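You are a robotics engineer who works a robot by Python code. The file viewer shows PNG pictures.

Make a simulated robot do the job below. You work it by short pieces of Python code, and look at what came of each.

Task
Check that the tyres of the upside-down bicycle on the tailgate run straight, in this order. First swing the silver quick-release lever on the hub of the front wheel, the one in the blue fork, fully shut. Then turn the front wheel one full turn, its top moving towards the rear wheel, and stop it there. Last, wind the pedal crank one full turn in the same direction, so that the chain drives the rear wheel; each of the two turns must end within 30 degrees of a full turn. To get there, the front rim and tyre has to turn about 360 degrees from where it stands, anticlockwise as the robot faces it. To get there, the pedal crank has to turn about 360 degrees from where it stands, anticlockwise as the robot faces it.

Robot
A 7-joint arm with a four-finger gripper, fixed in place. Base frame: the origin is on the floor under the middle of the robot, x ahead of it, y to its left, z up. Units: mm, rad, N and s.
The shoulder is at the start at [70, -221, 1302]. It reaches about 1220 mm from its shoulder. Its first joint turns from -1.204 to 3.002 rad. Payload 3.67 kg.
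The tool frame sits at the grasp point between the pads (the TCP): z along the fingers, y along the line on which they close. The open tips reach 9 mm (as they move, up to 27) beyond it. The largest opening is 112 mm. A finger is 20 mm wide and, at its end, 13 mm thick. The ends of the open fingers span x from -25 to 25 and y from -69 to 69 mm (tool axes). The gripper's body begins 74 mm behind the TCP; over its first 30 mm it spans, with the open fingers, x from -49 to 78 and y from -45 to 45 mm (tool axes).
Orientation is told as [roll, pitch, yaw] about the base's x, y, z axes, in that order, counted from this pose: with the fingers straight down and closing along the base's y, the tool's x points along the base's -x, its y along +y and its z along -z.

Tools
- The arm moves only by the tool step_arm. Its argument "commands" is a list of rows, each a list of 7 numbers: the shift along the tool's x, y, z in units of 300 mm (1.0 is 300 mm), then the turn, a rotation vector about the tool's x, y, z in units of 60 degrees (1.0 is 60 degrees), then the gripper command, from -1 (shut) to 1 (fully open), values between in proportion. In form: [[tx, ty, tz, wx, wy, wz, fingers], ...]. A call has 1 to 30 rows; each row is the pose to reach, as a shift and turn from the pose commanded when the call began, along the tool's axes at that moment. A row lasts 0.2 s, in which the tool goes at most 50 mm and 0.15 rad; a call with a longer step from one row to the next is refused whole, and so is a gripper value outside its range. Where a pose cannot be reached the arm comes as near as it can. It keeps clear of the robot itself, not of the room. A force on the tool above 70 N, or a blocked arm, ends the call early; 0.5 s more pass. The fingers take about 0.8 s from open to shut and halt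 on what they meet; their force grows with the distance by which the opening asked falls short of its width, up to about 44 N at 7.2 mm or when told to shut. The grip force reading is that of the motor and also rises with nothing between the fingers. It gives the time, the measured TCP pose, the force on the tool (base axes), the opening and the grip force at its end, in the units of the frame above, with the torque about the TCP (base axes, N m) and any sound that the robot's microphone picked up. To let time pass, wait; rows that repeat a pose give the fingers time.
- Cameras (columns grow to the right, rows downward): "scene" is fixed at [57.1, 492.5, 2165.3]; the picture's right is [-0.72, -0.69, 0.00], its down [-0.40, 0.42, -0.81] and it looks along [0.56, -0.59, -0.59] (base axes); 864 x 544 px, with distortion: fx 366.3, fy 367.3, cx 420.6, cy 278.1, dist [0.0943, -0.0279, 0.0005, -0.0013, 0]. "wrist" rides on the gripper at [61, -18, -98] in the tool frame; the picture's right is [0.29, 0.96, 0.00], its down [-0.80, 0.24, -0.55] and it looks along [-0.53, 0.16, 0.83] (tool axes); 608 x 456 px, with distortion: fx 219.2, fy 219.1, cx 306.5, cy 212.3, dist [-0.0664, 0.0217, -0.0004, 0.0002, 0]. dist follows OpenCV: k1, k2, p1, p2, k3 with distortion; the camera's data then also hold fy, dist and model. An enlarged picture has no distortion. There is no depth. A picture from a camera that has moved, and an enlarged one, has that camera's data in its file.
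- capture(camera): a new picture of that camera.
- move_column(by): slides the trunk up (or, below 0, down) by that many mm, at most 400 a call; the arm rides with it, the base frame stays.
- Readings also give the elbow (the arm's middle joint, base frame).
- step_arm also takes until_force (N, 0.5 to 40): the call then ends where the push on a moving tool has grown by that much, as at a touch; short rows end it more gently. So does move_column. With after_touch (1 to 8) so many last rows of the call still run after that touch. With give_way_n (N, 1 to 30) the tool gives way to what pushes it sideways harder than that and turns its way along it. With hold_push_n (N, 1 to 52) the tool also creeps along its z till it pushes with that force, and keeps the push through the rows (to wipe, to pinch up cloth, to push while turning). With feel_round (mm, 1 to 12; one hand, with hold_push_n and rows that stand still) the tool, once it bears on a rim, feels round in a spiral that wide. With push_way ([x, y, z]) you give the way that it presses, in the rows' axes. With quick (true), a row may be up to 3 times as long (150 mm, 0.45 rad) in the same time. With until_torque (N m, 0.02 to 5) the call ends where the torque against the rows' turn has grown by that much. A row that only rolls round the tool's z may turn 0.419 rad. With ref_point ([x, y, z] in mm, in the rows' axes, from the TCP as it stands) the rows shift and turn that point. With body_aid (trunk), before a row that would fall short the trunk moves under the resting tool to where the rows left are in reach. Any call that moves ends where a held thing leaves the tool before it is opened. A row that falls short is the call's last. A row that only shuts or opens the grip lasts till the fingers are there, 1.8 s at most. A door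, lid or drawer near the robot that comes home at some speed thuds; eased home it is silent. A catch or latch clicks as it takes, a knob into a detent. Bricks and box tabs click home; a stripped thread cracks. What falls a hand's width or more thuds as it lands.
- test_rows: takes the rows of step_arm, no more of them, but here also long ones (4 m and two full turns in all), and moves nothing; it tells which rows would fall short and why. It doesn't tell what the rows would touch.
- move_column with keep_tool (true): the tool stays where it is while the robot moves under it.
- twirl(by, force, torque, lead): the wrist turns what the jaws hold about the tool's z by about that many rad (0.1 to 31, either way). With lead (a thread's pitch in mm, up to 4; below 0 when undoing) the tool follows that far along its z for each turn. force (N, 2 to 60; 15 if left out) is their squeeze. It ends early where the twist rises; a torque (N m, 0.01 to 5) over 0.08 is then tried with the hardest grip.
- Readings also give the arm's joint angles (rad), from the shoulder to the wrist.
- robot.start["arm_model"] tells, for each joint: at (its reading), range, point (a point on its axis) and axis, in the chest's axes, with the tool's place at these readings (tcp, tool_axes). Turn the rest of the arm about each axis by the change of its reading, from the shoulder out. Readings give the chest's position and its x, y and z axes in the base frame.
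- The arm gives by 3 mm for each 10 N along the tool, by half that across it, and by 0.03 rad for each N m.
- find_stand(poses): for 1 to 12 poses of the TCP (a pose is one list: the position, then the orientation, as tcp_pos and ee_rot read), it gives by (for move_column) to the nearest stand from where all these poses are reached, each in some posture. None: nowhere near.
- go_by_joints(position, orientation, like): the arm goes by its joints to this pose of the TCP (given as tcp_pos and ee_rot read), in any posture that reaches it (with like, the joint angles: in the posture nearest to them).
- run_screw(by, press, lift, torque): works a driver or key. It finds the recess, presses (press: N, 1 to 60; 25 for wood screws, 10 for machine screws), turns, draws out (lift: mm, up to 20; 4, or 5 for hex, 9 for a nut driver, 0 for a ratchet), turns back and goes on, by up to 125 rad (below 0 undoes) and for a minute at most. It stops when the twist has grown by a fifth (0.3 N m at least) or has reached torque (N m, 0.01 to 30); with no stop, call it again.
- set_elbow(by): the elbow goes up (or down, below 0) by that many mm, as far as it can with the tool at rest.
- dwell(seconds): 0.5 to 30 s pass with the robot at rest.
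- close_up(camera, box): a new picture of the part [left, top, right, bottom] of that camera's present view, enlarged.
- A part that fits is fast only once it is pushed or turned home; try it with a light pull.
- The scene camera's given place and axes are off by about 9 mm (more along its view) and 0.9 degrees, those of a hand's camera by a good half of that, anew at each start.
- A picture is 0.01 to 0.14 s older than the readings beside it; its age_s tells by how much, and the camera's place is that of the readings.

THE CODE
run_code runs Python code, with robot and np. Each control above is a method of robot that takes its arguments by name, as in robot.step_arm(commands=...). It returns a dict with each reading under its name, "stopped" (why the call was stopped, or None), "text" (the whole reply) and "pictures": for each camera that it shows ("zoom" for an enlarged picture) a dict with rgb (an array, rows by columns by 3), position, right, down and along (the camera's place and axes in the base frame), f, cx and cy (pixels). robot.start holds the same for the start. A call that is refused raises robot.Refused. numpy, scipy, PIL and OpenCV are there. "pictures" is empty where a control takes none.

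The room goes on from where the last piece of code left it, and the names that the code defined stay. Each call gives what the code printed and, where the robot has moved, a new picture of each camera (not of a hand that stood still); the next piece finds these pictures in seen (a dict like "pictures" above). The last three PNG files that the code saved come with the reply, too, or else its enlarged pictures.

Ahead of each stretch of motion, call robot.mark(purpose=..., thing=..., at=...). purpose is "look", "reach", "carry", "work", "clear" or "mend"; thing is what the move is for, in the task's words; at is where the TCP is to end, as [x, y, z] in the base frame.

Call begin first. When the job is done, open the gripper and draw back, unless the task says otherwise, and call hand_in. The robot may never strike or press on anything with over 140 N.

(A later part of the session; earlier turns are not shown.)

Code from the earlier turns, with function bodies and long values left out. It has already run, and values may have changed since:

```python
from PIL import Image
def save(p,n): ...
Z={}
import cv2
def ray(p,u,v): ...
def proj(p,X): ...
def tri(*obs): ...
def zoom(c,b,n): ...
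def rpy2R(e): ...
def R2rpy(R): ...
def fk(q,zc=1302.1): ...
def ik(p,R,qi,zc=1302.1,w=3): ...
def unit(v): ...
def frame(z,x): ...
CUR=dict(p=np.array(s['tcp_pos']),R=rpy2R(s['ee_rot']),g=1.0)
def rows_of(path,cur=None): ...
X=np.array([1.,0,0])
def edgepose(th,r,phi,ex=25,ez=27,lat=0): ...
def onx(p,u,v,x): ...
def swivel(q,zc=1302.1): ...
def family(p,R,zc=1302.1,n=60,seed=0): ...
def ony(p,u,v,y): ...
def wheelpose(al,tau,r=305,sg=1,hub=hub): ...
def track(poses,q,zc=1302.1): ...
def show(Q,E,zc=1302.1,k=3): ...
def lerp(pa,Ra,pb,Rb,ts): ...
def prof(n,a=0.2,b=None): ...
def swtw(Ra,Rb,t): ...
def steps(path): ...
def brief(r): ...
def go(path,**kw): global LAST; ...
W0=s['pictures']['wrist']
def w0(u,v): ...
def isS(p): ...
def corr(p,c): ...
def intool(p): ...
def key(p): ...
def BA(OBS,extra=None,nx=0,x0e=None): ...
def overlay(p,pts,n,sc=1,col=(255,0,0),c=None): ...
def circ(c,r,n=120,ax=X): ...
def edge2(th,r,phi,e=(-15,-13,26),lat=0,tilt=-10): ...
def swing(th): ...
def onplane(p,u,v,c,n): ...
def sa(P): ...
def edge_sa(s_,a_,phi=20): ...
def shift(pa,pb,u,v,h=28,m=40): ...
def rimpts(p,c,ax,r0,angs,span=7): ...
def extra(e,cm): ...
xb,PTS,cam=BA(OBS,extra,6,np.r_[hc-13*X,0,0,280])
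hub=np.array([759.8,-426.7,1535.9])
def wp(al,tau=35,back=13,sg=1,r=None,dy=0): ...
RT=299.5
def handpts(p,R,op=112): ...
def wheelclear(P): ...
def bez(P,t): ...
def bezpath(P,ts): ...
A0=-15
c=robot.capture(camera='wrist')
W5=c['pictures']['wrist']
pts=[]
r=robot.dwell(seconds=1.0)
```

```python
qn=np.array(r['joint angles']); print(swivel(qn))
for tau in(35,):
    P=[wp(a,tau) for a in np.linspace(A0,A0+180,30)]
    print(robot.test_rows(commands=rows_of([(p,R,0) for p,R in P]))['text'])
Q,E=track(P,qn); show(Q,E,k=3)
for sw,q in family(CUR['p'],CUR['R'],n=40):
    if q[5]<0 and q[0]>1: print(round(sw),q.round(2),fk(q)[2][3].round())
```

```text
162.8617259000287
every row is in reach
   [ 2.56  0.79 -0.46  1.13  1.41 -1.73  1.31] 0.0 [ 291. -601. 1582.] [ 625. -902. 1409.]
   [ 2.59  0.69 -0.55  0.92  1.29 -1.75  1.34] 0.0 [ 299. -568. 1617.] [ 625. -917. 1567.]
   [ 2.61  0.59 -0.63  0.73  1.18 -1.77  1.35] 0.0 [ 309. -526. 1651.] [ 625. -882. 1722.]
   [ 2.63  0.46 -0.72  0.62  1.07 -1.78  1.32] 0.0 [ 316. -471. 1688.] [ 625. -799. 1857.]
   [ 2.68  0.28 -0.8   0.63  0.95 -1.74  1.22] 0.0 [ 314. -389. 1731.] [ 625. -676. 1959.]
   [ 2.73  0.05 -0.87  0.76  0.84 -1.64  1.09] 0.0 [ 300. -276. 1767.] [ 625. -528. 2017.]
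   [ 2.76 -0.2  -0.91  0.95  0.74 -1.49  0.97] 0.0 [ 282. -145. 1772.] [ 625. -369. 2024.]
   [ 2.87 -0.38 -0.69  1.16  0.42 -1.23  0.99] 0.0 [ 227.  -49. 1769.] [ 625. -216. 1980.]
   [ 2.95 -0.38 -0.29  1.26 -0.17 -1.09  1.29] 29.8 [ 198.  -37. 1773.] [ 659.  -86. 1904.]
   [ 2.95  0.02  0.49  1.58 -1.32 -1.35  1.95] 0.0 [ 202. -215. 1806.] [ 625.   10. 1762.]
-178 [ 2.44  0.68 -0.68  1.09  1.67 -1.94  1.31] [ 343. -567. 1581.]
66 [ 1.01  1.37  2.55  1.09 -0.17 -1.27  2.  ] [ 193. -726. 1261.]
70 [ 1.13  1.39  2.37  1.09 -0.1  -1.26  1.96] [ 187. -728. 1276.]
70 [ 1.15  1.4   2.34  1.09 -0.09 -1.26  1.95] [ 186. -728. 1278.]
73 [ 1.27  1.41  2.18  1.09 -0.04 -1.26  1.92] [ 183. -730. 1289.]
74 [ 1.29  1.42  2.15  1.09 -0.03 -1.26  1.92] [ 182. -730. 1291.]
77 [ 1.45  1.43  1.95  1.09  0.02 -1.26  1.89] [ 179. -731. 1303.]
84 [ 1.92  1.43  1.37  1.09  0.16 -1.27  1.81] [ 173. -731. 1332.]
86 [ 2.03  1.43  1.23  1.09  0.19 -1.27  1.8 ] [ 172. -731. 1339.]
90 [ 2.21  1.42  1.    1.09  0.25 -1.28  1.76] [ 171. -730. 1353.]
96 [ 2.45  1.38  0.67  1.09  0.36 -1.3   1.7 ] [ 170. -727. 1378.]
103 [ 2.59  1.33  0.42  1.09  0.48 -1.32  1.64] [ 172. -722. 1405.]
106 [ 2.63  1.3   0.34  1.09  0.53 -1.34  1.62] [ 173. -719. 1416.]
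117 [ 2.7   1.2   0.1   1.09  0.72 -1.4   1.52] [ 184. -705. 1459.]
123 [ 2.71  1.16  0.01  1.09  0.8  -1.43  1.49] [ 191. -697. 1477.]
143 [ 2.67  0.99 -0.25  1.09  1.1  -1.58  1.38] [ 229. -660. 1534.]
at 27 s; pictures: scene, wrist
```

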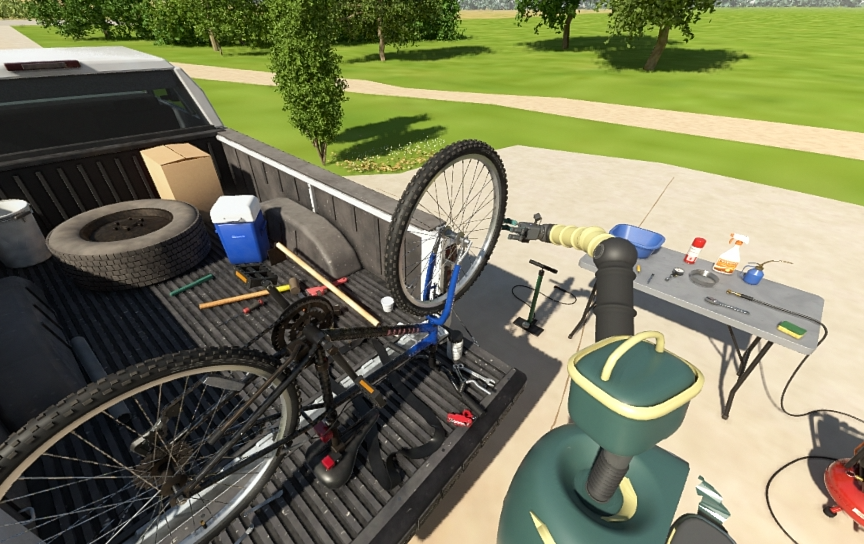

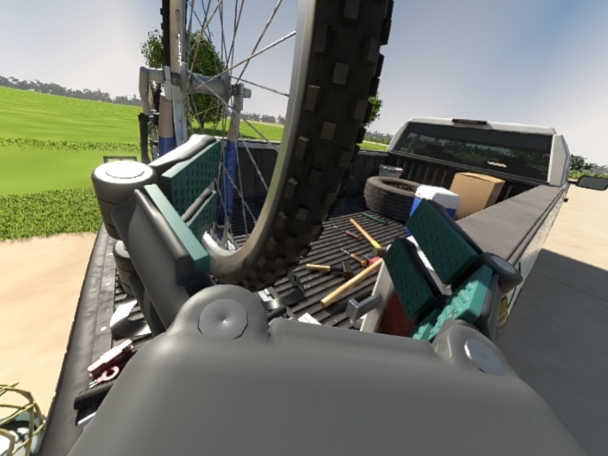

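```python
robot.mark(purpose='reach',thing='front wheel tyre',at=CUR['p'].tolist())
r=robot.set_elbow(by=-210); print(r['text']); print(np.array(r['tcp_pos'])-CUR['p'])
qn=np.array(r['joint angles']); print(swivel(qn))
P=[wp(a,35) for a in np.linspace(A0,A0+180,30)]
print(robot.test_rows(commands=rows_of([(p,R,0) for p,R in P]))['text'])
Q,E=track(P,qn); show(Q,E,k=4)
```

```text
time: 29.9
tcp_pos: [735.7, -753.5, 1450.5]
ee_rot: [-2.566, 1.311, 1.534]
ft_force: [0.4, 0.9, -0.4]
torque: [0.01, 0.03, -0.02]
grip_width: 112.1
grip_force: 0.0
joint angles: [2.429, 1.422, 0.819, 1.218, 0.223, -1.178, 1.761]
elbow: [155.1, -731.5, 1362.4]
trunk travel left (down, up): [-750.0, 90.0]
chest position: [-0.9, -43.0, 1304.4]
chest axes: [[1.0, -0.0001, -0.0002], [0.0001, 0.9995, 0.0326], [0.0002, -0.0326, 0.9995]]
[ 1.711 -1.899  1.657]
88.74390063681885
every row is in reach
   [ 2.34  1.37  0.81  1.13  0.32 -1.24  1.72] 0.0 [ 179. -726. 1373.] [ 625. -902. 1409.]
   [ 2.52  1.16  0.77  0.85 -0.   -1.43  1.79] 0.0 [ 224. -688. 1474.] [ 625. -911. 1620.]
   [ 2.62  0.91  0.7   0.64 -0.22 -1.59  1.73] 0.0 [ 263. -615. 1583.] [ 625. -831. 1815.]
   [ 2.72  0.68  0.62  0.63 -0.43 -1.63  1.65] 0.0 [ 268. -532. 1670.] [ 625. -676. 1959.]
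   [ 2.84  0.5   0.54  0.82 -0.63 -1.54  1.63] 0.0 [ 240. -453. 1737.] [ 625. -475. 2025.]
   [ 2.93  0.31  0.47  1.09 -0.83 -1.42  1.67] 0.0 [ 207. -365. 1784.] [ 625. -266. 2000.]
   [ 2.95  0.18  0.53  1.37 -1.15 -1.39  1.83] 0.0 [ 200. -294. 1802.] [ 625.  -85. 1890.]
   [ 2.94 -0.03  0.48  1.64 -1.39 -1.35  2.  ] 0.0 [ 208. -190. 1804.] [ 625.   32. 1714.]
at 30 s; pictures: scene, wrist
```

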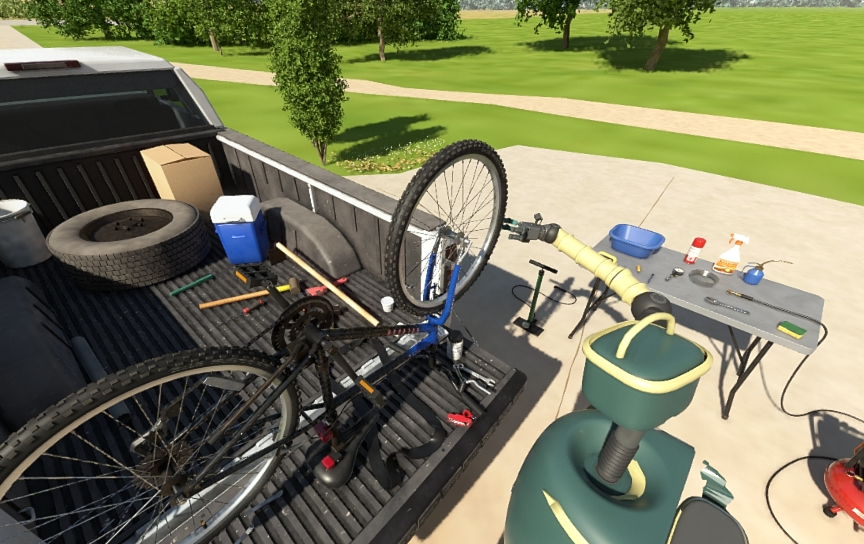

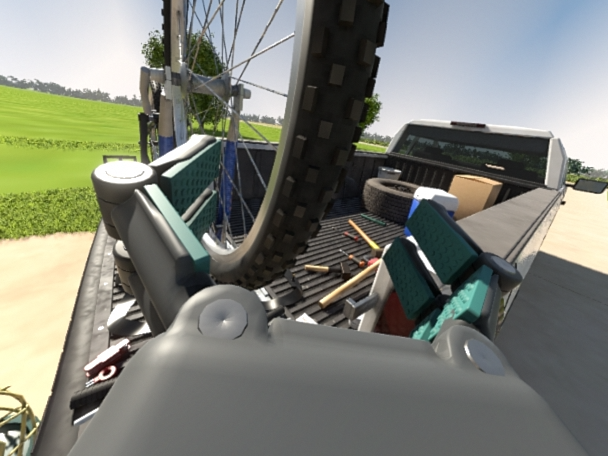

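```python
for i in range(3):
    r=robot.dwell(seconds=0.5); print(r['time'],r['chest position'],r['chest axes'][1],(np.array(r['tcp_pos'])-CUR['p']).round(1),r['joint angles'],r['trunk travel left (down, up)'],r.get('sound'))
print(r['text'])
im=cv2.resize(W0['rgb'][0:110,350:608],None,fx=4,fy=4,interpolation=cv2.INTER_CUBIC); Image.fromarray(im).save('w0.png')
```

```text
30.4 [-0.8, -43.4, 1304.4] [0.0, 0.9995, 0.0329] [ 2.1 -1.2  1.7] [2.431, 1.424, 0.817, 1.222, 0.222, -1.176, 1.761] [-750.0, 90.0] None
30.9 [-0.7, -43.4, 1304.4] [0.0, 0.9995, 0.033] [ 2.5 -1.7  1.8] [2.433, 1.419, 0.815, 1.215, 0.223, -1.183, 1.772] [-750.0, 90.0] None
31.4 [-0.7, -43.5, 1304.4] [0.0, 0.9995, 0.033] [ 2.4 -1.7  1.9] [2.433, 1.419, 0.815, 1.216, 0.223, -1.183, 1.772] [-750.0, 90.0] None
time: 31.4
tcp_pos: [736.4, -753.3, 1450.7]
ee_rot: [-2.533, 1.309, 1.576]
ft_force: [0.1, -0.4, 0.1]
mean force: [0.0, -0.09, -0.14]
torque: [-0.02, -0.04, -0.01]
grip_width: 112.1
grip_force: 0.1
joint angles: [2.433, 1.419, 0.815, 1.216, 0.223, -1.183, 1.772]
elbow: [154.9, -732.1, 1363.0]
trunk travel left (down, up): [-750.0, 90.0]
chest position: [-0.7, -43.5, 1304.4]
chest axes: [[1.0, 0.0, -0.0003], [0.0, 0.9995, 0.033], [0.0003, -0.033, 0.9995]]
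at 31 s; pictures: scene, wrist, w0.png
```

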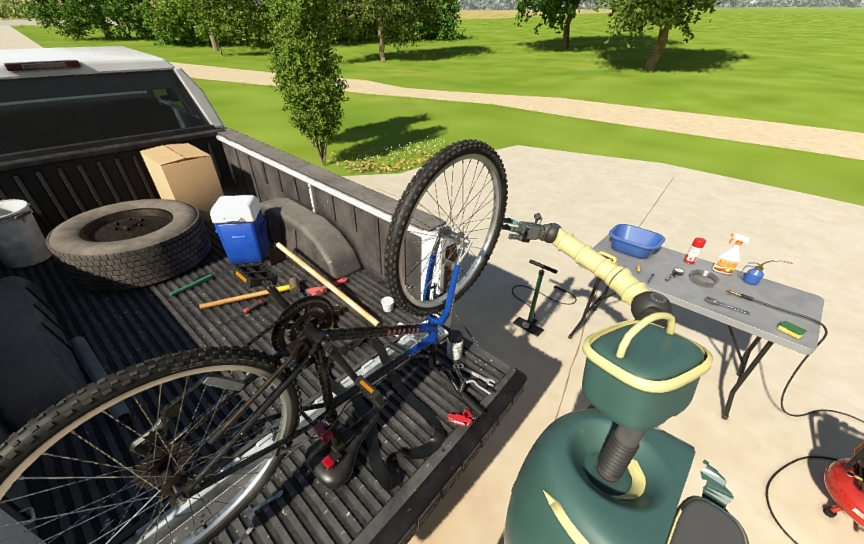

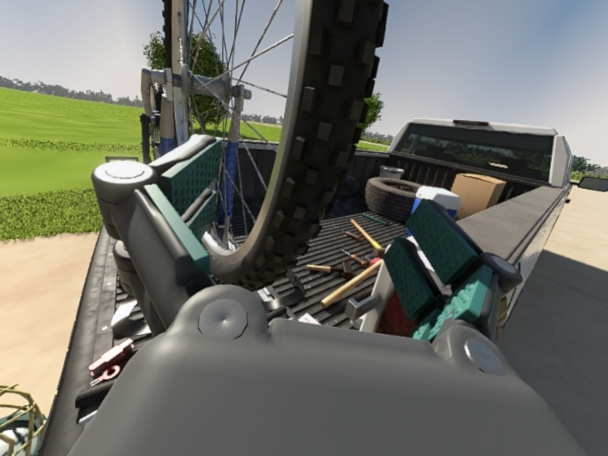

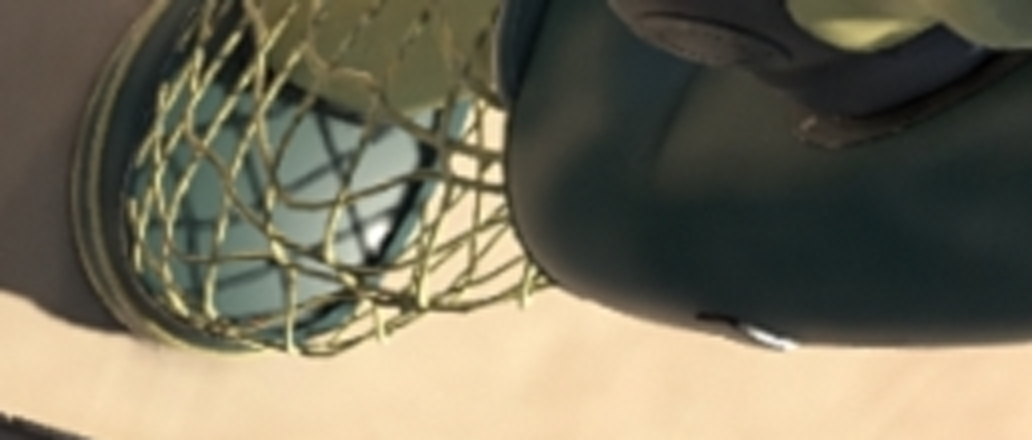

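```python
CUR['p']=CUR['p']+np.array([1.5,-1.6,1.0])
qn=np.array(r['joint angles'])
def moment(q):
    p,R,P=fk(q); return -9.81e-3*(3.5*(P[1]+P[3])[1]/2+2.5*(P[3]+P[5])[1]/2+2*(.65*P[5]+.35*p)[1])
print('stable',moment([2.562,0.82,-0.476,1.093,1.389,-1.763,1.319]),'leaning',moment(qn))
A0=56; TAU=37
ts=prof(22,.3,.25)
path=[(*wp(-15+(A0+15)*t,35+(TAU-35)*t+8*np.sin(np.pi*t),back=45-32*np.clip((t-.55)/.45,0,1)),1) for t in ts]
Q,E=track([a[:2] for a in path],qn); show(Q,E,k=4); print([round(moment(q),1) for q in Q[::3]],[round(wheelclear(handpts(p,R))) for p,R,g in path])
P=[wp(a,TAU) for a in np.linspace(A0,A0+120,9)[1:]]
Q2,E2=track(P,Q[-1]); show(Q2,E2,k=1)
tt=robot.test_rows(commands=rows_of(path+[(p,R,0) for p,R in P]))['text']; print(tt,steps(path))
if 'every row' in tt:
    robot.mark(purpose='reach',thing='front wheel tyre',at=path[-1][0].tolist())
    r=go(path); print(r['chest axes'])
```

```text
stable 50.11574975447222 leaning 52.18040937583346
   [ 2.36  1.4   0.8   1.09  0.3  -1.29  1.73] 0.0 [ 170. -728. 1367.] [ 606. -927. 1405.]
   [ 2.47  1.37  0.8   1.05  0.12 -1.27  1.8 ] 0.0 [ 170. -725. 1388.] [ 595. -932. 1477.]
   [ 2.65  1.26  0.77  0.98 -0.17 -1.28  1.87] 0.0 [ 179. -708. 1451.] [ 578. -913. 1625.]
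   [ 2.73  1.08  0.74  0.87 -0.34 -1.37  1.84] 0.0 [ 201. -668. 1535.] [ 578. -858. 1766.]
   [ 2.72  0.87  0.73  0.74 -0.43 -1.5   1.75] 0.0 [ 239. -603. 1615.] [ 602. -765. 1885.]
   [ 2.71  0.76  0.71  0.68 -0.49 -1.58  1.7 ] 0.0 [ 259. -560. 1650.] [ 618. -702. 1937.]
[np.float64(53.6), np.float64(53.7), np.float64(53.4), np.float64(52.1), np.float64(49.9), np.float64(46.4), np.float64(43.0), np.float64(41.8)] [41, 41, 41, 41, 40, 40, 40, 40, 40, 40, 40, 40, 38, 36, 34, 33, 31, 30, 30, 30, 30, 30]
   [ 2.78  0.64  0.66  0.75 -0.61 -1.56  1.67] 0.0 [ 250. -512. 1696.] [ 619. -585. 1996.]
   [ 2.84  0.53  0.62  0.88 -0.74 -1.51  1.67] 0.0 [ 234. -465. 1733.] [ 619. -461. 2021.]
   [ 2.9   0.42  0.58  1.03 -0.86 -1.45  1.7 ] 0.0 [ 216. -416. 1763.] [ 619. -334. 2014.]
   [ 2.94  0.31  0.54  1.2  -0.98 -1.39  1.74] 0.0 [ 201. -363. 1786.] [ 619. -213. 1973.]
   [ 2.95  0.23  0.56  1.37 -1.16 -1.38  1.83] 0.0 [ 199. -318. 1798.] [ 619. -107. 1903.]
   [ 2.95  0.12  0.54  1.53 -1.31 -1.36  1.93] 0.0 [ 201. -262. 1805.] [ 619.  -23. 1808.]
   [ 2.93 -0.01  0.5   1.68 -1.46 -1.35  2.04] 0.0 [ 211. -198. 1804.] [ 619.   34. 1694.]
   [ 2.88 -0.14  0.45  1.82 -1.61 -1.38  2.16] 0.0 [ 235. -132. 1789.] [ 619.   59. 1570.]
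would fall short: row 30 (row 30: joint 3, 7 at its end (1 is at the shoulder); short by 16.0 mm and 1.082 rad; another posture of the arm reaches the last pose; with body_aid the robot looks for a place from which the rows are in reach) (np.float64(25.936842823314098), 0.08037949324809006)
at 31 s; pictures: scene, wrist
```

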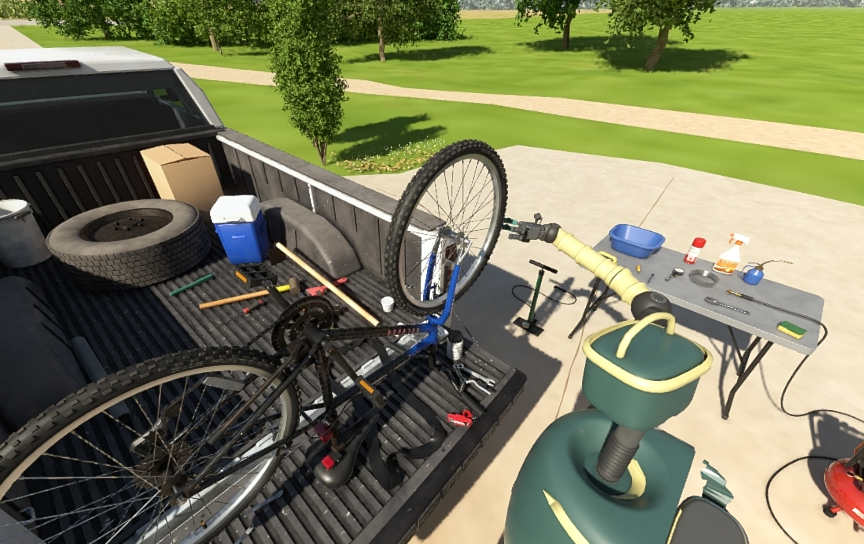

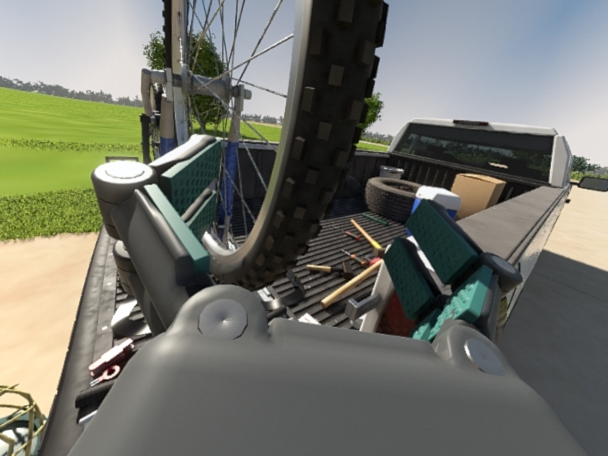

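```python
def transit(A0,n):
    return [(*wp(-15+(A0+15)*t,35+(TAU-35)*t+6*np.sin(np.pi*t),back=45-32*np.clip((t-.55)/.45,0,1)),1) for t in prof(n,.3,.25)]
for A0 in(56,52,48,44):
    P=[wp(a,TAU) for a in np.linspace(A0,A0+120,23)[1:]]
    print(A0,robot.test_rows(commands=rows_of(transit(A0,8)+[(p,R,0) for p,R in P]))['text'])
for sw,q in family(*wp(168,TAU),n=40):
    if q[5]<0 and q[0]>0: print(round(sw),q.round(2),fk(q)[2][3].round())
```

```text
56 would fall short: row 28, 29, 30 (row 28: joint 3, 7 at its end (1 is at the shoulder); short by 7.0 mm and 1.204 rad; another posture of the arm reaches the last pose; with body_aid the robot looks for a place from which the rows are in reach)
52 would fall short: row 29, 30 (row 29: joint 3, 7 at its end (1 is at the shoulder); short by 6.0 mm and 1.187 rad; another posture of the arm reaches the last pose; with body_aid the robot looks for a place from which the rows are in reach)
48 would fall short: row 30 (row 30: joint 3, 7 at its end (1 is at the shoulder); short by 7.0 mm and 1.187 rad; another posture of the arm reaches the last pose; with body_aid the robot looks for a place from which the rows are in reach)
44 every row is in reach
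-180 [ 2.93 -0.11  0.45  1.75 -1.5  -1.32  2.09] [ 212. -151. 1799.]
-176 [ 2.95 -0.15  0.4   1.75 -1.45 -1.27  2.09] [ 202. -129. 1798.]
-176 [ 2.95 -0.15  0.4   1.75 -1.45 -1.27  2.09] [ 202. -129. 1798.]
131 [ 2.49  0.35  1.1   1.75 -2.05 -1.99  1.96] [ 387. -369. 1689.]
131 [ 2.49  0.35  1.1   1.75 -2.05 -1.99  1.96] [ 387. -369. 1689.]
137 [ 2.56  0.31  1.    1.75 -1.97 -1.91  2.  ] [ 362. -351. 1714.]
140 [ 2.59  0.29  0.96  1.75 -1.94 -1.87  2.01] [ 352. -342. 1724.]
at 31 s; pictures: scene, wrist
```

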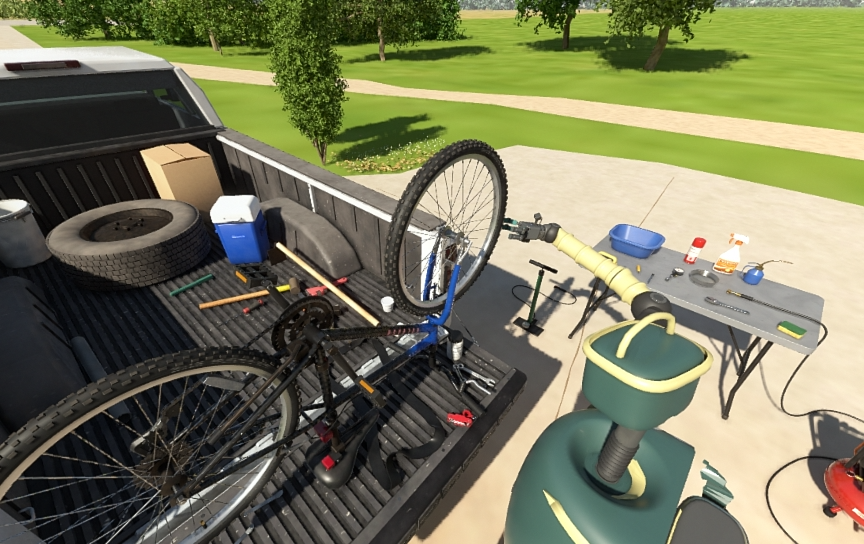

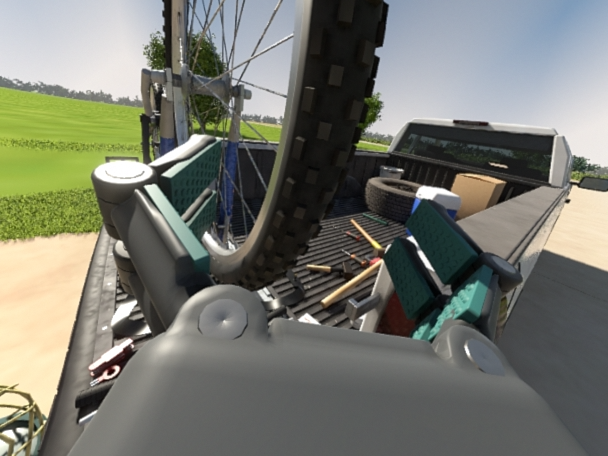

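```python
TAU=38; BK=17; A0=45
path=[(*wp(-15+(A0+15)*t,35+(TAU-35)*t+5*np.sin(np.pi*t),back=45-(45-BK-3)*np.clip((t-.55)/.45,0,1)),1) for t in prof(20,.25,.35)]
tt=robot.test_rows(commands=rows_of(path))['text']; print(tt,steps(path))
if 'every row' in tt:
    robot.mark(purpose='reach',thing='front wheel tyre',at=path[-1][0].tolist())
    r=go(path); print(r['chest axes'],moment(r['joint angles']))
```

```text
every row is in reach (np.float64(25.036644318660194), 0.07717859082002507)
{'stopped': None, 'time': 35.8, 'tcp_pos': [748.4, -655.4, 1756.8], 'ee_rot': [0.663, 0.794, -1.572], 'ft_force': [0.6, -0.2, -0.3], 'torque': [0.0, 0.01, -0.03], 'grip_width': 112.1, 'grip_force': 0.1, 'joint angles': [2.693, 0.86, 0.761, 0.717, -0.431, -1.541, 1.763], 'elbow': [247.2, -598.5, 1615.1], 'chest position': [0.6, -12.7, 1303.9]}
{"joints allow a turn about the tool's z of": [1.396, -4.887]}
off [ 0.9 -5.8 -2. ] [ 0.009  0.    -0.001]
[[1.0, -0.0001, -0.0001], [0.0001, 0.9999, 0.01], [0.0001, -0.01, 0.9999]] 44.825562651432655
at 36 s; pictures: scene, wrist
```

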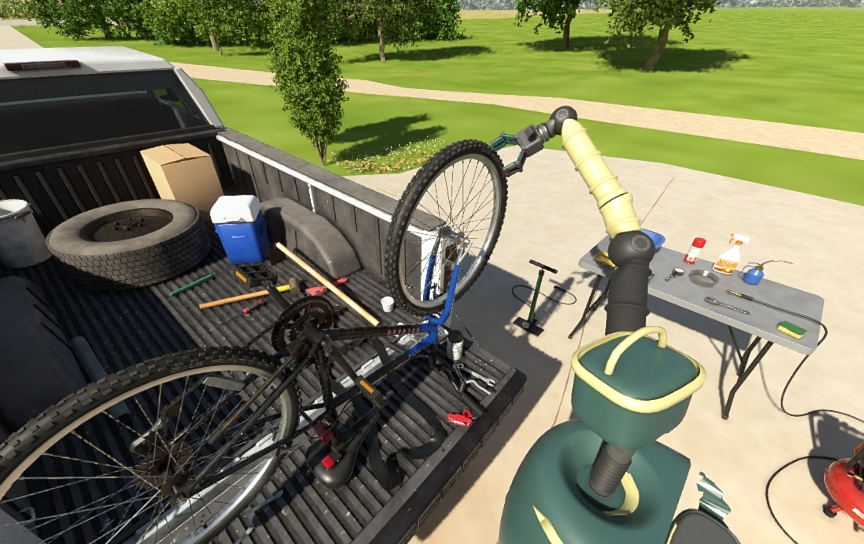

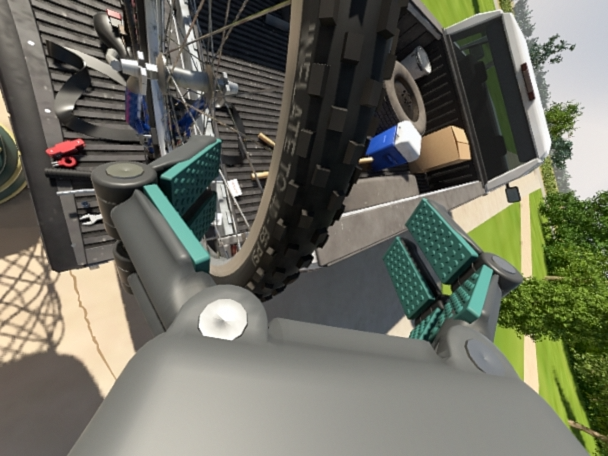

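```python
for i in range(2):
    r=robot.dwell(seconds=0.6); print(r['time'],r['chest position'],r['chest axes'][1],(np.array(r['tcp_pos'])-CUR['p']).round(1),r['joint angles'])
W6=robot.capture(camera='wrist')['pictures']['wrist']
pts=[]
for al in np.radians([30,45,60]):
    rh=np.array([0,-np.cos(al),np.sin(al)])
    for b in np.linspace(0,2*np.pi,40): pts.append(hub+(RT+23*np.cos(b))*rh+23*np.sin(b)*X)
overlay(W6,np.r_[pts,circ(hub-13*X,280,400),circ(hub-30*X,25,30)],'o1.png',2)
P=[wp(a,TAU,back=BK) for a in A0+120*prof(30,.2)]
print(robot.test_rows(commands=rows_of([(p,R,0) for p,R in P]))['text'])
zoom('scene',[440,135,515,215],'s3'); print('tyre top',shift(Z['s'],Z['s3'],490,110),shift(Z['s'],Z['s3'],120,220))
```

```text
36.4 [-1.3, -7.1, 1303.5] [0.0, 1.0, 0.005] [-0.4  5.6  1.8] [2.7, 0.86, 0.761, 0.728, -0.433, -1.536, 1.768]
37.0 [-0.3, -5.1, 1302.6] [0.0001, 1.0, 0.0042] [ 1.1 -5.8 -2.6] [2.684, 0.862, 0.763, 0.7, -0.428, -1.552, 1.751]
every row is in reach
tyre top (-1, 0, 0.98) (-1, 1, 0.99)
at 37 s; pictures: scene, wrist, o1.png, s3.png
```

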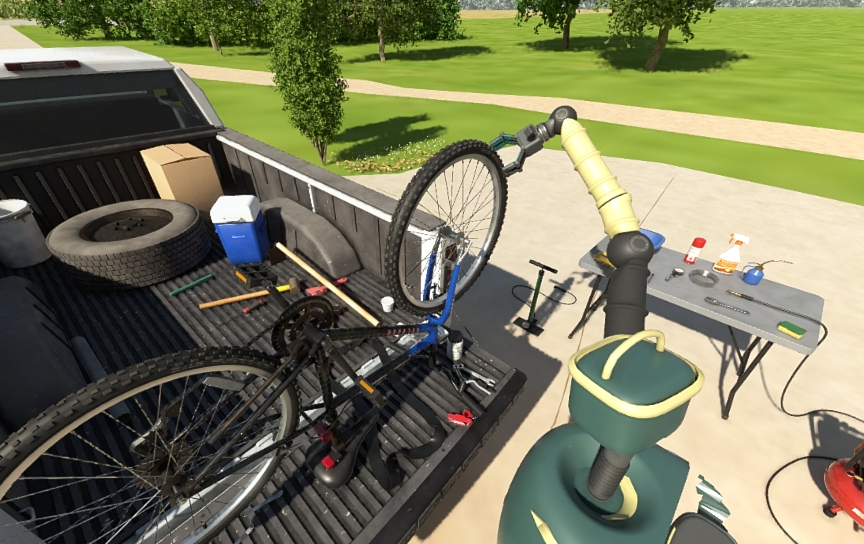

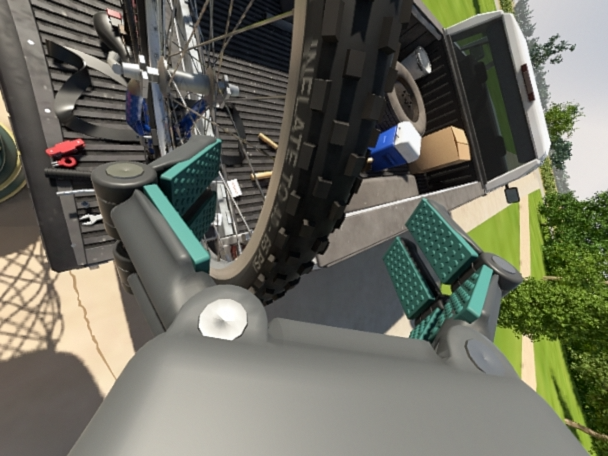

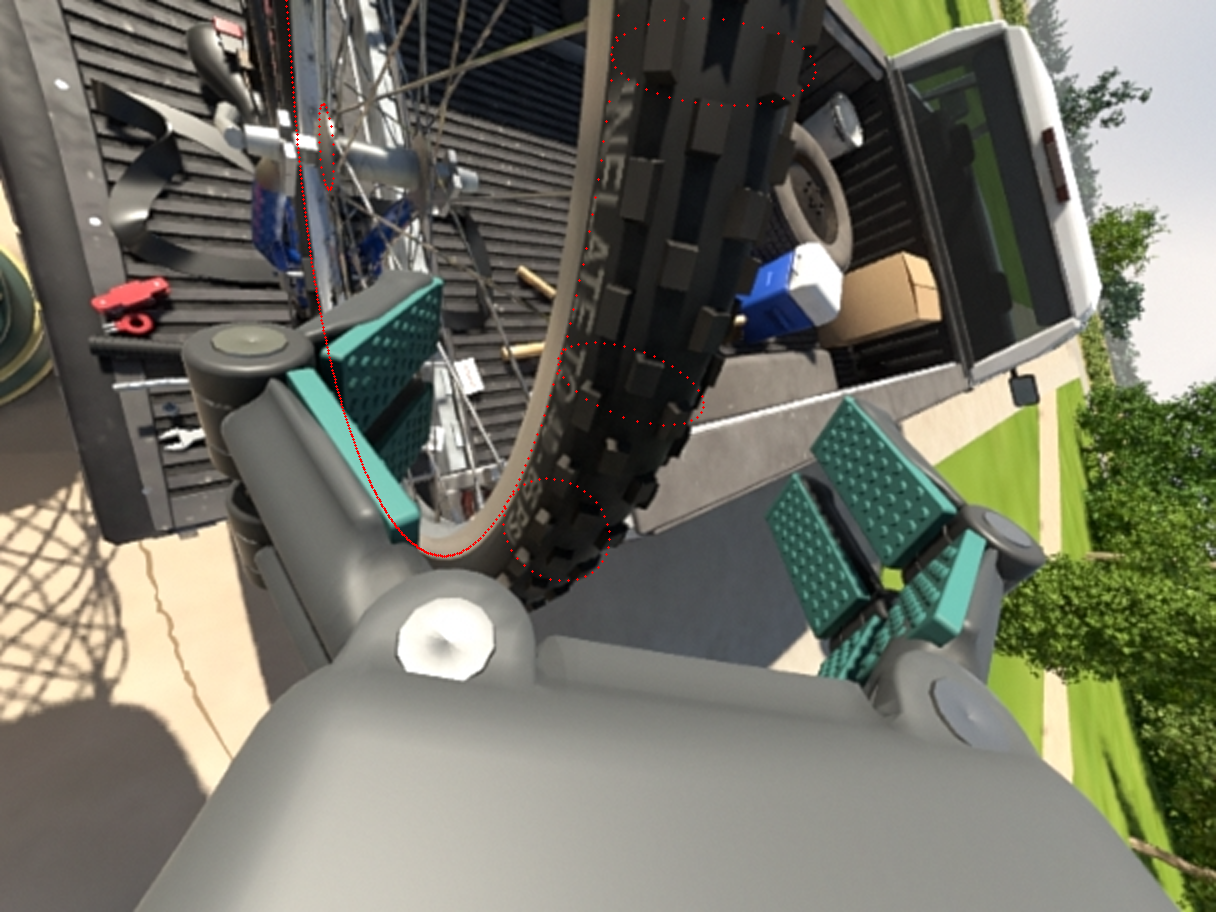

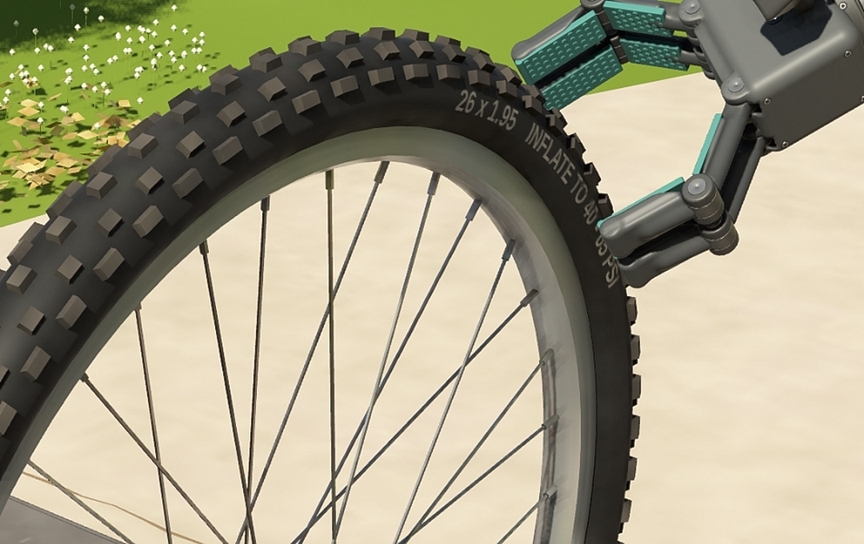

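```python
for t in(1.5,0.5):
    r=robot.dwell(seconds=t); print(r['time'],r['chest position'],r['chest axes'][1],(np.array(r['tcp_pos'])-CUR['p']).round(1),r['joint angles'])
```

```text
38.5 [-0.7, -5.0, 1302.7] [0.0001, 1.0, 0.0041] [-0.2 -1.6  0.3] [2.688, 0.862, 0.763, 0.707, -0.429, -1.548, 1.756]
39.0 [-1.5, -0.4, 1303.4] [-0.0001, 1.0, 0.0] [0.3 2.8 0.2] [2.684, 0.862, 0.763, 0.698, -0.428, -1.553, 1.749]
at 39 s; pictures: scene, wrist
```

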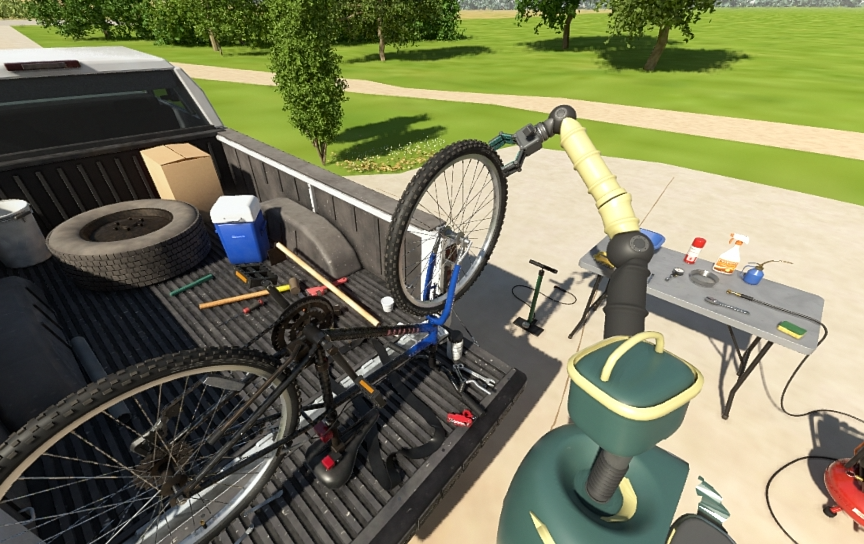

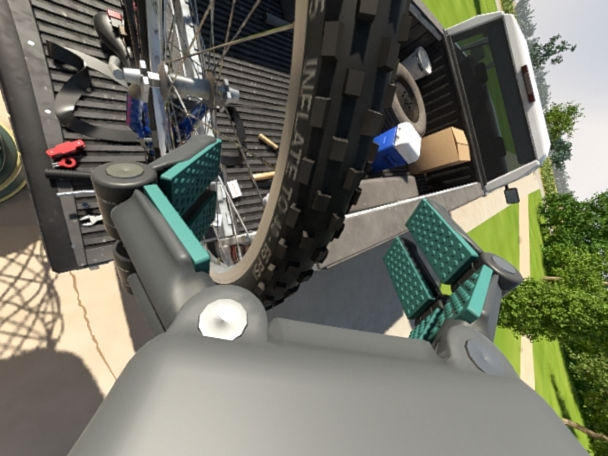

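```python
def gw(w): return w/56-1
pg,Rg=wp(A0,TAU,back=BK)
robot.mark(purpose='reach',thing='front wheel tyre',at=pg.tolist())
r=go([(pg,Rg,gw(w)) for w in(90,68,54,43,43)])
print('F tool',CUR['R'].T@r['ft_force'])
zoom('scene',[460,125,540,185],'y3'); zoom('scene',[440,135,515,215],'s3'); print('tyre top',shift(Z['s'],Z['s3'],330,110),shift(Z['s'],Z['s3'],120,220))
```

```text
{'stopped': None, 'time': 40.8, 'tcp_pos': [748.3, -648.1, 1755.1], 'ee_rot': [0.661, 0.79, -1.571], 'ft_force': [-0.3, -0.3, 0.7], 'torque': [0.07, 0.02, 0.11], 'grip_width': 46.9, 'grip_force': 21.4, 'joint angles': [2.684, 0.864, 0.761, 0.703, -0.424, -1.55, 1.752], 'elbow': [251.0, -600.9, 1610.0], 'chest position': [1.0, -2.1, 1303.1]}
{'mean force': [-0.82, 0.22, 0.14], "joints allow a turn about the tool's z of": [1.396, -4.887]}
off [-1.  -0.1 -2.1] [0.005 0.002 0.001]
F tool [ 0.283  0.199 -0.742]
tyre top (-4, 2, 0.97) (-4, 4, 0.99)
at 41 s; pictures: scene, wrist, y3.png, s3.png
```

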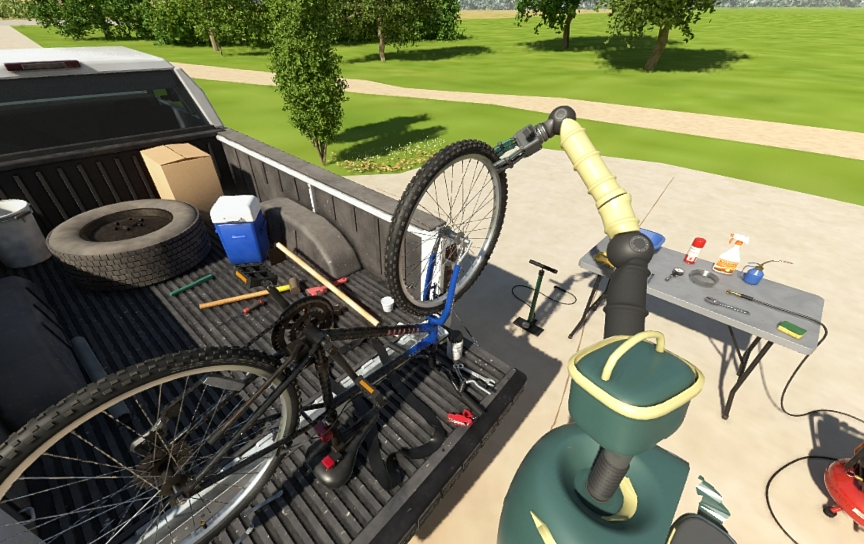

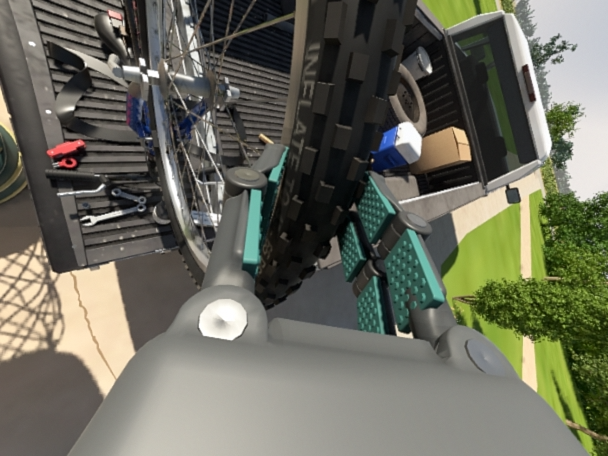

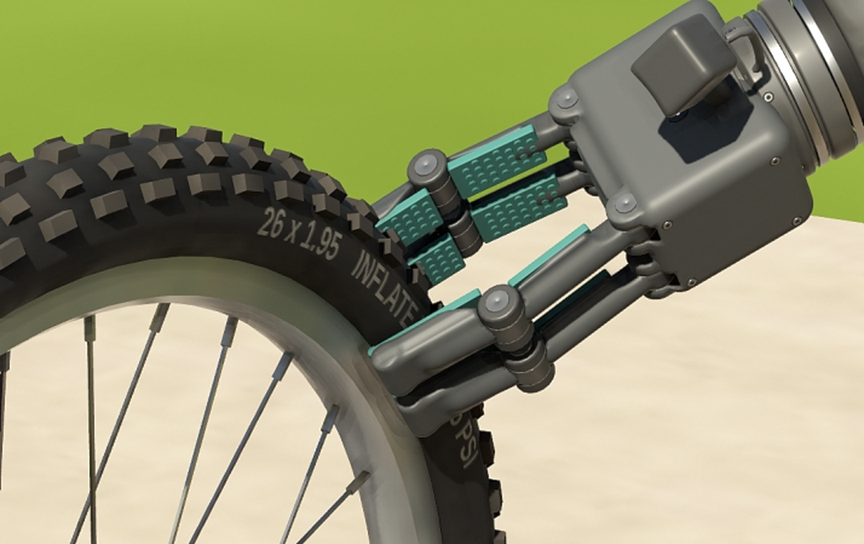

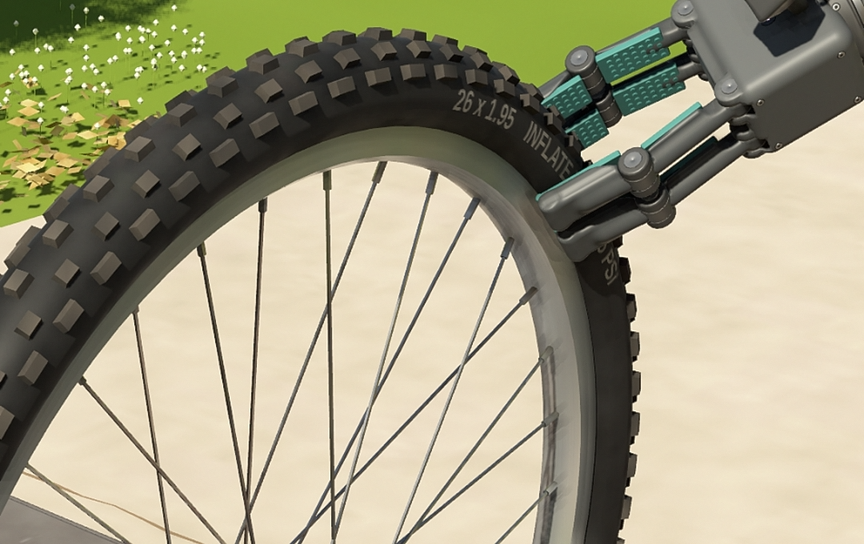

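```python
path=[(*wp(a,TAU,back=BK),gw(43)) for a in A0+120*prof(30,.25,.25)]
tt=robot.test_rows(commands=rows_of(path))['text']; print(tt,steps(path))
if 'every row' in tt:
    robot.mark(purpose='work',thing='front wheel',at=path[-1][0].tolist())
    r=go(path); print('F tool',CUR['R'].T@r['ft_force'],r['chest axes'])
    zoom('scene',[370,130,530,330],'y4')
```

```text
every row is in reach (np.float64(29.072146415327122), 0.09294652821271626)
{'stopped': None, 'time': 47.1, 'tcp_pos': [748.2, -123.2, 1616.8], 'ee_rot': [0.682, -1.318, -1.598], 'ft_force': [-0.1, -6.3, 0.0], 'torque': [-0.36, -0.14, -0.17], 'grip_width': 46.9, 'grip_force': 21.4, 'joint angles': [2.815, 0.119, 0.688, 1.735, -1.676, -1.576, 2.073], 'elbow': [263.5, -261.5, 1784.1], 'chest position': [1.1, -1.6, 1302.6]}
{"joints allow a turn about the tool's z of": [0.873, -5.061]}
off [-1.1  1.3 -0.1] [-0.009 -0.005 -0.009]
F tool [-1.631 -3.825  4.734] [[1.0, -0.0001, -0.0002], [0.0001, 1.0, 0.0009], [0.0002, -0.0009, 1.0]]
at 47 s; pictures: scene, wrist, y4.png
```

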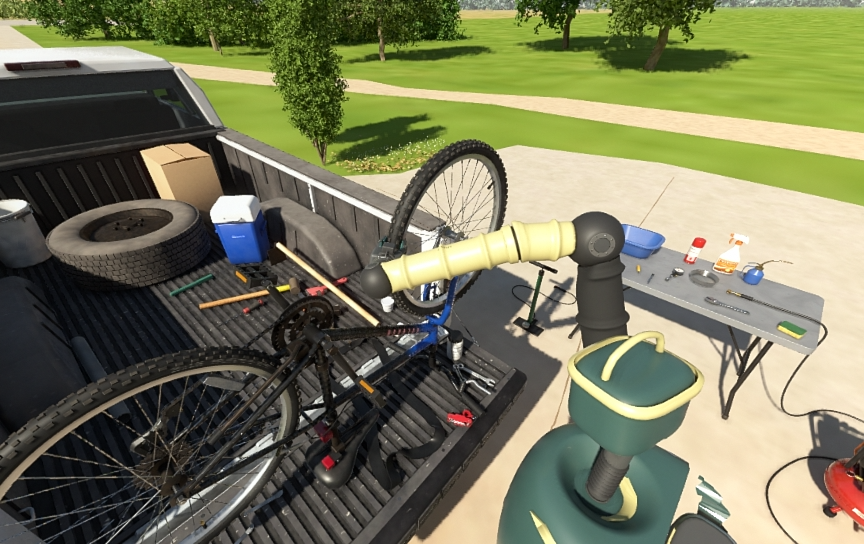

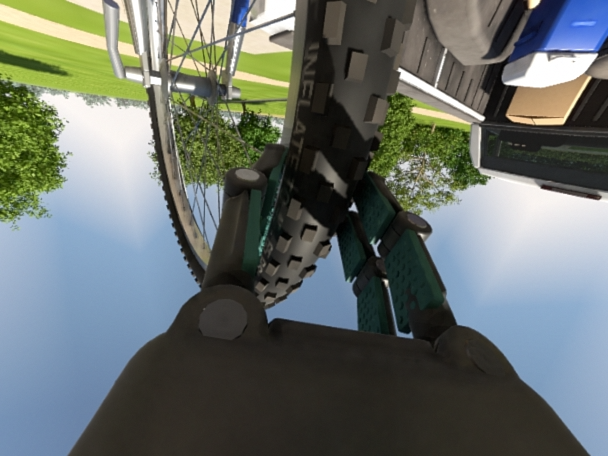

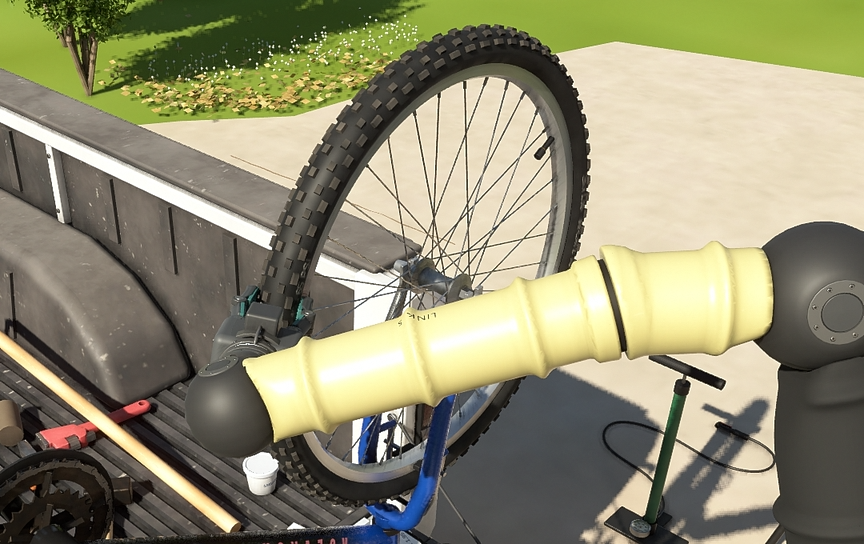

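```python
def walpha(p,u,v,x=759.8):
    P=onx(cam(p),u,v,x)-hub; return round(float(np.degrees(np.arctan2(P[2],-P[1]))%360),1),round(float(np.hypot(P[1],P[2])))
print('valve start',walpha(Z['d'],219,148),'now',walpha(Z['y4'],539,155))
hub=hub+[0,-.6,0]
def ret():
    p,R=wp(A0+120,TAU,back=BK)
    path=[(p,R,gw(60)),(p,R,gw(85))]
    for t in prof(23,.2,.4): path.append((*wp(A0+120*(1-t),TAU,back=BK+14*np.sin(np.pi*t)**.7),gw(104)))
    return path
path=ret()
tt=robot.test_rows(commands=rows_of(path))['text']; print(tt,steps(path))
if 'every row' in tt:
    robot.mark(purpose='reach',thing='front wheel tyre',at=path[-1][0].tolist())
    r=go(path); print(r['chest axes'])
    zoom('scene',[370,130,530,330],'y5')
```

```text
valve start (270.0, 226) now (31.2, 229)
every row is in reach (np.float64(42.05281613490386), 0.129928758880765)
{'stopped': None, 'time': 53.5, 'tcp_pos': [748.9, -648.2, 1755.5], 'ee_rot': [0.665, 0.78, -1.571], 'ft_force': [0.3, -0.1, -0.6], 'torque': [0.03, -0.02, -0.01], 'grip_width': 103.8, 'grip_force': 0.1, 'joint angles': [2.581, 0.911, 1.079, 0.702, -0.665, -1.595, 1.824], 'elbow': [265.1, -613.5, 1584.6], 'chest position': [-0.2, -0.5, 1300.8]}
{"joints allow a turn about the tool's z of": [1.222, -4.887]}
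off [-0.4  0.4 -1.7] [-0.005 -0.001 -0.001]
[[1.0, 0.0, -0.0002], [0.0, 1.0, 0.0008], [0.0002, -0.0008, 1.0]]
at 54 s; pictures: scene, wrist, y5.png
```

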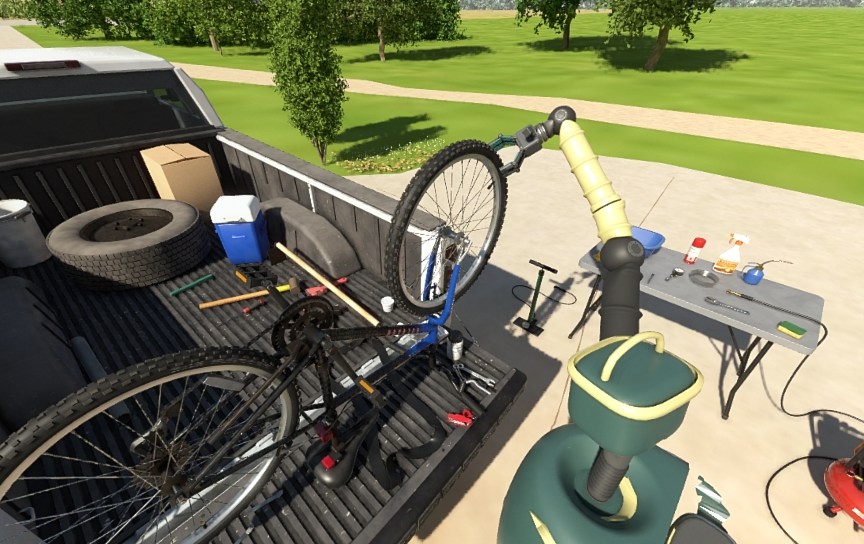

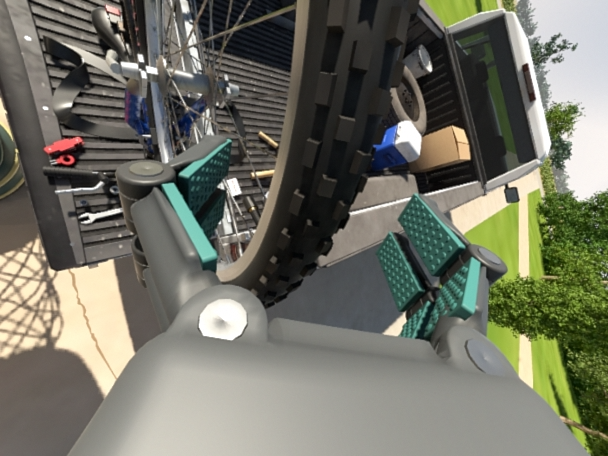

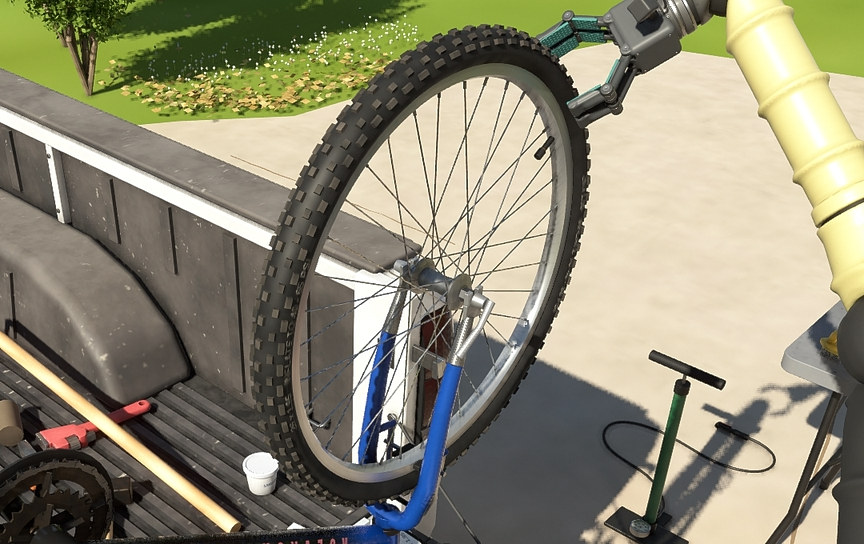

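```python
def stroke(sweep=120):
    pg,Rg=wp(A0,TAU,back=BK)
    path=[(*wp(a,TAU,back=BK),gw(43)) for a in A0+sweep*prof(28,.25,.25)]
    tt=robot.test_rows(commands=rows_of(path))['text']; print(tt)
    if 'every row' not in tt: return None
    robot.mark(purpose='reach',thing='front wheel tyre',at=pg.tolist())
    r=go([(pg,Rg,gw(w)) for w in(78,56,43)])
    if r['stopped'] or not(44<r['grip_width']<53) or np.linalg.norm(r['ft_force'])>10: return r
    robot.mark(purpose='work',thing='front wheel',at=path[-1][0].tolist())
    r=go(path); print('F tool',CUR['R'].T@r['ft_force'],r['chest axes']); return r
r=stroke() or r
zoom('scene',[370,130,530,330],'y6')
```

```text
every row is in reach
{'stopped': None, 'time': 55.7, 'tcp_pos': [748.4, -648.1, 1755.9], 'ee_rot': [0.66, 0.785, -1.578], 'ft_force': [1.6, -1.5, 2.1], 'torque': [0.04, 0.07, -0.13], 'grip_width': 46.9, 'grip_force': 21.3, 'joint angles': [2.585, 0.913, 1.075, 0.707, -0.665, -1.595, 1.831], 'elbow': [266.6, -613.3, 1583.0], 'chest position': [0.1, -1.9, 1301.2]}
{'mean force': [0.19, -0.51, 0.32], "joints allow a turn about the tool's z of": [1.222, -4.887]}
off [-0.9  0.5 -1.3] [-0.     0.002 -0.005]
{'stopped': None, 'time': 61.7, 'tcp_pos': [748.4, -124.6, 1615.0], 'ee_rot': [0.699, -1.318, -1.604], 'ft_force': [0.4, -6.4, -1.4], 'torque': [-0.19, -0.23, 0.11], 'grip_width': 46.9, 'grip_force': 20.3, 'joint angles': [2.819, 0.117, 0.682, 1.742, -1.677, -1.564, 2.08], 'elbow': [257.9, -257.3, 1788.2], 'chest position': [0.8, -1.8, 1302.6]}
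{"joints allow a turn about the tool's z of": [0.873, -5.061]}
off [-0.9  0.5 -1.9] [-0.009 -0.009  0.001]
F tool [-0.304 -3.714  5.403] [[1.0, -0.0001, -0.0002], [0.0001, 1.0, 0.0009], [0.0002, -0.0009, 1.0]]
at 62 s; pictures: scene, wrist, y6.png
```

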